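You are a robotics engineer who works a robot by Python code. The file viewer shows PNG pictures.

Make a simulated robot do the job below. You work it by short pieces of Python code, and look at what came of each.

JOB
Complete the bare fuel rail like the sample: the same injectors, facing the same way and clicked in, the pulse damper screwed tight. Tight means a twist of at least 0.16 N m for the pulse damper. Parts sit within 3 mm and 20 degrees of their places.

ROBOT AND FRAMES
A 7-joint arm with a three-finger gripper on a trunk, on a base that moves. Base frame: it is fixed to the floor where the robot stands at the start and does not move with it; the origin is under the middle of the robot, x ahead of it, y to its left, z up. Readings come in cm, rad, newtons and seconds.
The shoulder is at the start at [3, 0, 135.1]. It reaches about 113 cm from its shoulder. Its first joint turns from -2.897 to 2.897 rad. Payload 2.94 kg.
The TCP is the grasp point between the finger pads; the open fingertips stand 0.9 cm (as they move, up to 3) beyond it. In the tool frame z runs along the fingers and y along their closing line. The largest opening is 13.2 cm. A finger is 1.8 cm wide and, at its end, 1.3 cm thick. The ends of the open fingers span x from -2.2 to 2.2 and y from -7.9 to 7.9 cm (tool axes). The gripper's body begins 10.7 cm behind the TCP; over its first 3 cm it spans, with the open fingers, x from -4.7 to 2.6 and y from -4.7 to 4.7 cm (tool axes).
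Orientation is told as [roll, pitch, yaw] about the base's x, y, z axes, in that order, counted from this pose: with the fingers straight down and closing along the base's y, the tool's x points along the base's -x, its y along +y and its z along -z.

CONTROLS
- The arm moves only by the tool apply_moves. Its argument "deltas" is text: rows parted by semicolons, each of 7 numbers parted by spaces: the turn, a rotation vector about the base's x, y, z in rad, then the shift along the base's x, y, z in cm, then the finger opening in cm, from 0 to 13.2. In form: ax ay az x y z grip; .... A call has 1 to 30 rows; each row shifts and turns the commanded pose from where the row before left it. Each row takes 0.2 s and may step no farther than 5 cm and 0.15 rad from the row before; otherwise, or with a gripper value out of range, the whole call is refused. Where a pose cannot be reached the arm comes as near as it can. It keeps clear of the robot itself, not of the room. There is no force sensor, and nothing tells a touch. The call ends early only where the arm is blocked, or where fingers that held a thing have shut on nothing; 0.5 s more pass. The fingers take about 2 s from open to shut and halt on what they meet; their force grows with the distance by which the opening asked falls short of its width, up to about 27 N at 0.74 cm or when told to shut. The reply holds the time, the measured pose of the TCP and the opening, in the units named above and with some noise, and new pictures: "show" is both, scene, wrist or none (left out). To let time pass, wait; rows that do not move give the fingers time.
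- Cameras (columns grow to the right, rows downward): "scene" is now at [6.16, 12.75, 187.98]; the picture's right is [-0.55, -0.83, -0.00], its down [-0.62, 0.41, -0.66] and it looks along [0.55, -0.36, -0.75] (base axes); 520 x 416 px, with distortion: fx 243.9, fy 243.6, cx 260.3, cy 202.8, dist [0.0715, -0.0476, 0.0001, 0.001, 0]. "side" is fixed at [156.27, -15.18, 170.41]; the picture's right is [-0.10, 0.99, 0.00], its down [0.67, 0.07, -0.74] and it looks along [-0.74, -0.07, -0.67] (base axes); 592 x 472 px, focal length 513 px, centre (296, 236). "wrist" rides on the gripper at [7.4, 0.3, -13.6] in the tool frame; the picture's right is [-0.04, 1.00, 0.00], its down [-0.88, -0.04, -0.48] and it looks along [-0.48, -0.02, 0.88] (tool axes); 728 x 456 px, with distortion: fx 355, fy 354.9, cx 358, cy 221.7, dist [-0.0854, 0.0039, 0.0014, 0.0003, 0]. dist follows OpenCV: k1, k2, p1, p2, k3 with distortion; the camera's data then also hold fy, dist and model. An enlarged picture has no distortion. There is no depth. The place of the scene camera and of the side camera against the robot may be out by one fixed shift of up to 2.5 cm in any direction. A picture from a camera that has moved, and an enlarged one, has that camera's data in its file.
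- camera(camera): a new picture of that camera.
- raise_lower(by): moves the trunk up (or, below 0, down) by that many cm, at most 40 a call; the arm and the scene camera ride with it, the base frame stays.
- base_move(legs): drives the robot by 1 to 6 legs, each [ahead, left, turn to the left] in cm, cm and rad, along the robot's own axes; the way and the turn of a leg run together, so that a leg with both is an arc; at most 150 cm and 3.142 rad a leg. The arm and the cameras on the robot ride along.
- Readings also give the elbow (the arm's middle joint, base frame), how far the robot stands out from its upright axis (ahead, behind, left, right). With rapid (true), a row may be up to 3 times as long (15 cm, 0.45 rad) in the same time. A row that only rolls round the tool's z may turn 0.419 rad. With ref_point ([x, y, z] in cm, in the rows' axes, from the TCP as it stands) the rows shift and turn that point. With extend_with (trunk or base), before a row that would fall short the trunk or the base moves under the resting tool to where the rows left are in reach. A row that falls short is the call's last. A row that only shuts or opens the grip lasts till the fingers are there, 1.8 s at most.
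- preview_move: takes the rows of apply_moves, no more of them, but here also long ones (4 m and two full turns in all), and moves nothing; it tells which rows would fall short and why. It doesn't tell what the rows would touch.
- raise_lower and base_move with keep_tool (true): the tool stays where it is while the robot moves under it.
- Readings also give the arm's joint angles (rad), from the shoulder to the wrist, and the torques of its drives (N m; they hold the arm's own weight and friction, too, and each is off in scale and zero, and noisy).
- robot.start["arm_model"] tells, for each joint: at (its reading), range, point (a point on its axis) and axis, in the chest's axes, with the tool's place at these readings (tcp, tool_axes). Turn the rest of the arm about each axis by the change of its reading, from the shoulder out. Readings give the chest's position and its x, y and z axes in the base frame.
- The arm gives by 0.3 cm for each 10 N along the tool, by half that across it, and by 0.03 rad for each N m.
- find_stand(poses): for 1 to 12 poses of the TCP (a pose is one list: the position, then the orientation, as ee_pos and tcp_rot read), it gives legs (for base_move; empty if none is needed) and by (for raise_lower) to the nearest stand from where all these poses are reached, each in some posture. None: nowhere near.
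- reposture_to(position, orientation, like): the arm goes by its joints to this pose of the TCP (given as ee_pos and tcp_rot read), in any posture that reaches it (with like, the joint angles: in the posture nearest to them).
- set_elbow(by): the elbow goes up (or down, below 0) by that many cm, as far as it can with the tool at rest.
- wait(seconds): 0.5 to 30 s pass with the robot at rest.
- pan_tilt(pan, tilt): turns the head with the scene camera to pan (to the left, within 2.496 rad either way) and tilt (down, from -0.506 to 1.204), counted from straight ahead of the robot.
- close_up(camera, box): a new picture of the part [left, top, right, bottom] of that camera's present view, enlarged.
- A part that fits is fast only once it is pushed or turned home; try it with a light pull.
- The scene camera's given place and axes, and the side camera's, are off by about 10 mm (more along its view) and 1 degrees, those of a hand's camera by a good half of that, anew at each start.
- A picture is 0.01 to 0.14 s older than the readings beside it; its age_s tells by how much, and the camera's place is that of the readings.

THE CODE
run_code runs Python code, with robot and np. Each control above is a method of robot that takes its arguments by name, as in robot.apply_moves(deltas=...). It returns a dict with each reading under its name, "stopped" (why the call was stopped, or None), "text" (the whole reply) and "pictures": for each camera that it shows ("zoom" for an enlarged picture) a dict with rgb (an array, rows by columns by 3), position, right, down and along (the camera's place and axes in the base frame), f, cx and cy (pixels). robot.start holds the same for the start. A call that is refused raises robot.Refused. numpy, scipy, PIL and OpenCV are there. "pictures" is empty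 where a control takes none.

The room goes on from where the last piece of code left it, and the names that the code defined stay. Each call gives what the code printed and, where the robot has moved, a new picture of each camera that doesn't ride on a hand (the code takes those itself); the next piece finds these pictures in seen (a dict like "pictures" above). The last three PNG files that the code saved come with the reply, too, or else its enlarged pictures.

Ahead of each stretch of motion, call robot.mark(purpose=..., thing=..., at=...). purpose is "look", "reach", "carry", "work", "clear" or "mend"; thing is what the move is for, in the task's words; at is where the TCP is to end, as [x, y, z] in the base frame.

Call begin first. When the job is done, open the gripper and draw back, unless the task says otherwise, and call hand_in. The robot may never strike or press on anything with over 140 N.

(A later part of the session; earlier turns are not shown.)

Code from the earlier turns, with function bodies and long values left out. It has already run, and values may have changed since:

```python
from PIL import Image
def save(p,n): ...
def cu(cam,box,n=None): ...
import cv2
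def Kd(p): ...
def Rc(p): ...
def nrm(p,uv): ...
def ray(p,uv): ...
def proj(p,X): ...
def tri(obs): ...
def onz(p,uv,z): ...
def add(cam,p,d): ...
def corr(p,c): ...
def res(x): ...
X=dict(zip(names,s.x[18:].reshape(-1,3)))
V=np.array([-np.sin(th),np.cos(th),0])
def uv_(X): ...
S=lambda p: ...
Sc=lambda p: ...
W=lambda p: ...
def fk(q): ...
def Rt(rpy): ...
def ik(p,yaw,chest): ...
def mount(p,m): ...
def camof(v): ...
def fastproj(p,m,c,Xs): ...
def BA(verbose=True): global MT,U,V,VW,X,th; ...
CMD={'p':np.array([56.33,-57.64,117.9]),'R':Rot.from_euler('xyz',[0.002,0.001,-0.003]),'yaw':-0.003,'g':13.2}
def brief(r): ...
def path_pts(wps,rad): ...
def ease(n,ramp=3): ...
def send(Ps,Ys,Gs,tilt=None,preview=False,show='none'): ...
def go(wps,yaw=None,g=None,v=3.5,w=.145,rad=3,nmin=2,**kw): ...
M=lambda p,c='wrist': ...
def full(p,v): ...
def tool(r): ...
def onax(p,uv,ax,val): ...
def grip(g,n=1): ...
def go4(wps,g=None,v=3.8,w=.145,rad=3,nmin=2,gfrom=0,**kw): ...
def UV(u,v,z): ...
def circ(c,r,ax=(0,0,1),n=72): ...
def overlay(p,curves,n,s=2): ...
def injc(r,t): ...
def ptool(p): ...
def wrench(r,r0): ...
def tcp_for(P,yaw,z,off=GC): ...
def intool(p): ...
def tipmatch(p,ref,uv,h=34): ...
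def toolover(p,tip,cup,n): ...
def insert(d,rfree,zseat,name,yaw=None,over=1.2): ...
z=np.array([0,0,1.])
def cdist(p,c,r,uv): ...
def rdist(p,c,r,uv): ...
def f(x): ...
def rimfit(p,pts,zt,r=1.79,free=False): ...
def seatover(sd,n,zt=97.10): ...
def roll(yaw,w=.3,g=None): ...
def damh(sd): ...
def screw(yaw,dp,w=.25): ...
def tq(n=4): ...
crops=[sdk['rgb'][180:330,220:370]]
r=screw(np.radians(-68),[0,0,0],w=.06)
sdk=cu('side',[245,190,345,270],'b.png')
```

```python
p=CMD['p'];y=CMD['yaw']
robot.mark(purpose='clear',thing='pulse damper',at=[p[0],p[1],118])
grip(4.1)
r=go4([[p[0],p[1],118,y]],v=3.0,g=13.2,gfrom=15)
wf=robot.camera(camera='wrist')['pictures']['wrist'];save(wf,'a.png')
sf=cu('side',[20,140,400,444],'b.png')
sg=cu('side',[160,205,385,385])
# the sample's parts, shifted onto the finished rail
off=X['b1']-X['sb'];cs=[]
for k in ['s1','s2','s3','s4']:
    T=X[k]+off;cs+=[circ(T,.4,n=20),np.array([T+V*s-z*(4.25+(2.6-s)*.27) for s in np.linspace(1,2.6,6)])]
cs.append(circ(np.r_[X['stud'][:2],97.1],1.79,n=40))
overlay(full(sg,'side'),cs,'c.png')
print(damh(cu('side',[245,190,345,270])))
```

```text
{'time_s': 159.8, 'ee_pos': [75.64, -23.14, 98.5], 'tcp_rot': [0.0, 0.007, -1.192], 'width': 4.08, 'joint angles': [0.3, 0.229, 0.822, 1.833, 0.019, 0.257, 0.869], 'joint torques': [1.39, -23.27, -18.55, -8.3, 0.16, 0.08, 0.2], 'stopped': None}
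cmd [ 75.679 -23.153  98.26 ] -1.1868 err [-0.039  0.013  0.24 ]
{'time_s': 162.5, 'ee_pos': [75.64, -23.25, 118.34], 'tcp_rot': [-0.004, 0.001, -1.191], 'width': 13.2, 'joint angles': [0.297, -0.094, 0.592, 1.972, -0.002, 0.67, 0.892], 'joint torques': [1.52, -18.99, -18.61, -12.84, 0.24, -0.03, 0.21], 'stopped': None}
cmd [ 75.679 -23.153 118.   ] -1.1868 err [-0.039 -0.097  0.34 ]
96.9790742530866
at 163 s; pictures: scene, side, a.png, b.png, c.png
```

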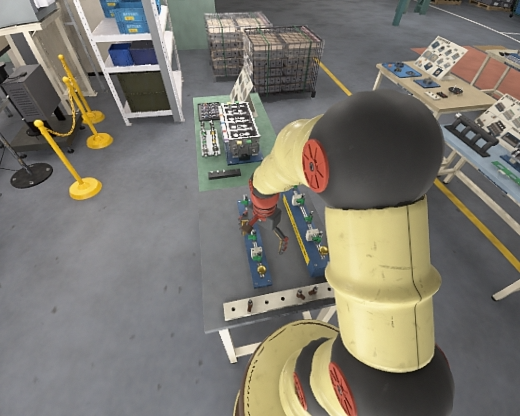

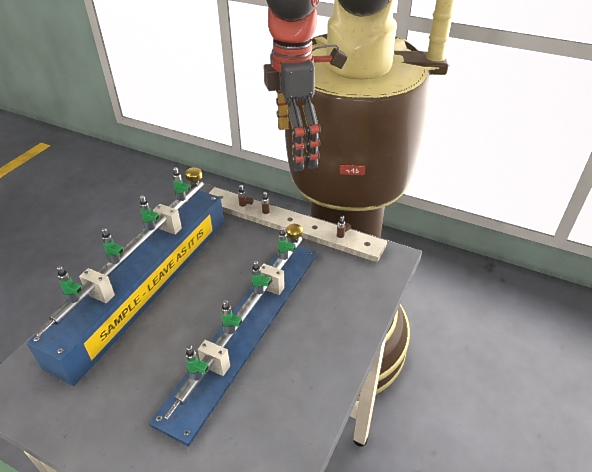

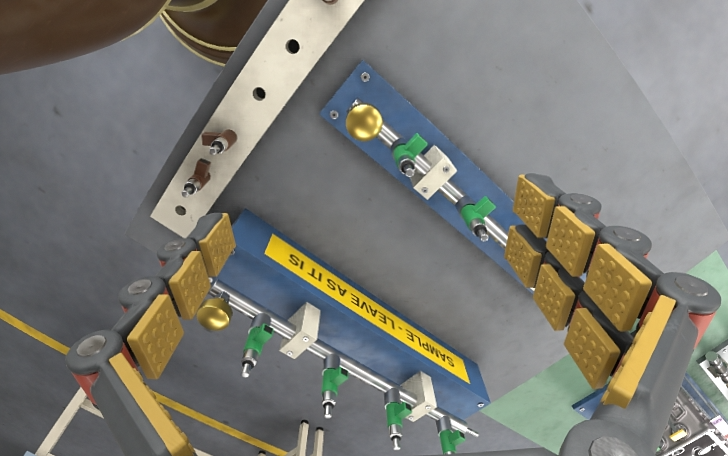

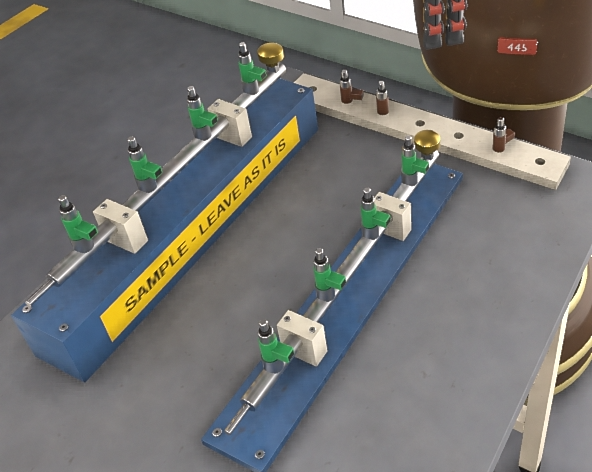

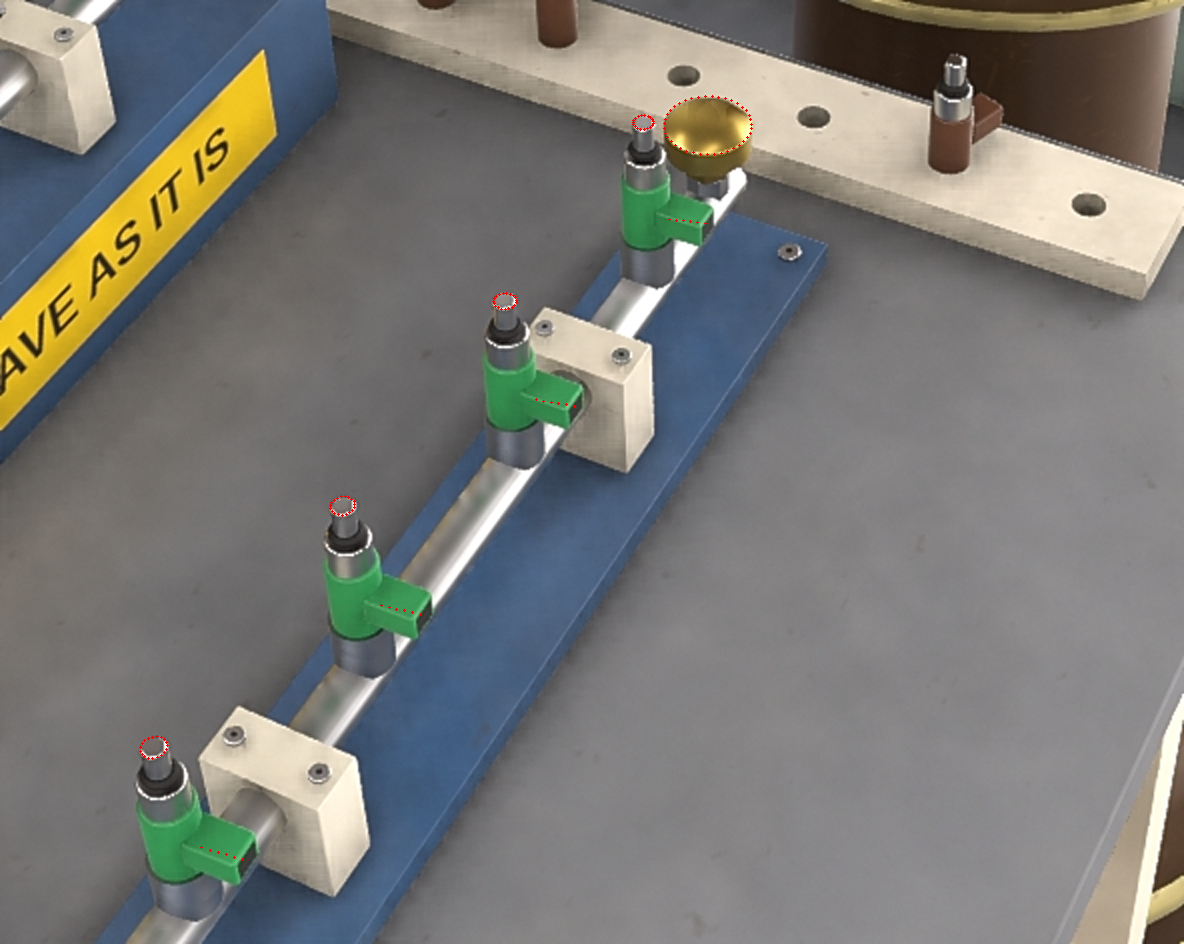

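Request:
hand_in()

```text
Handed in.
```

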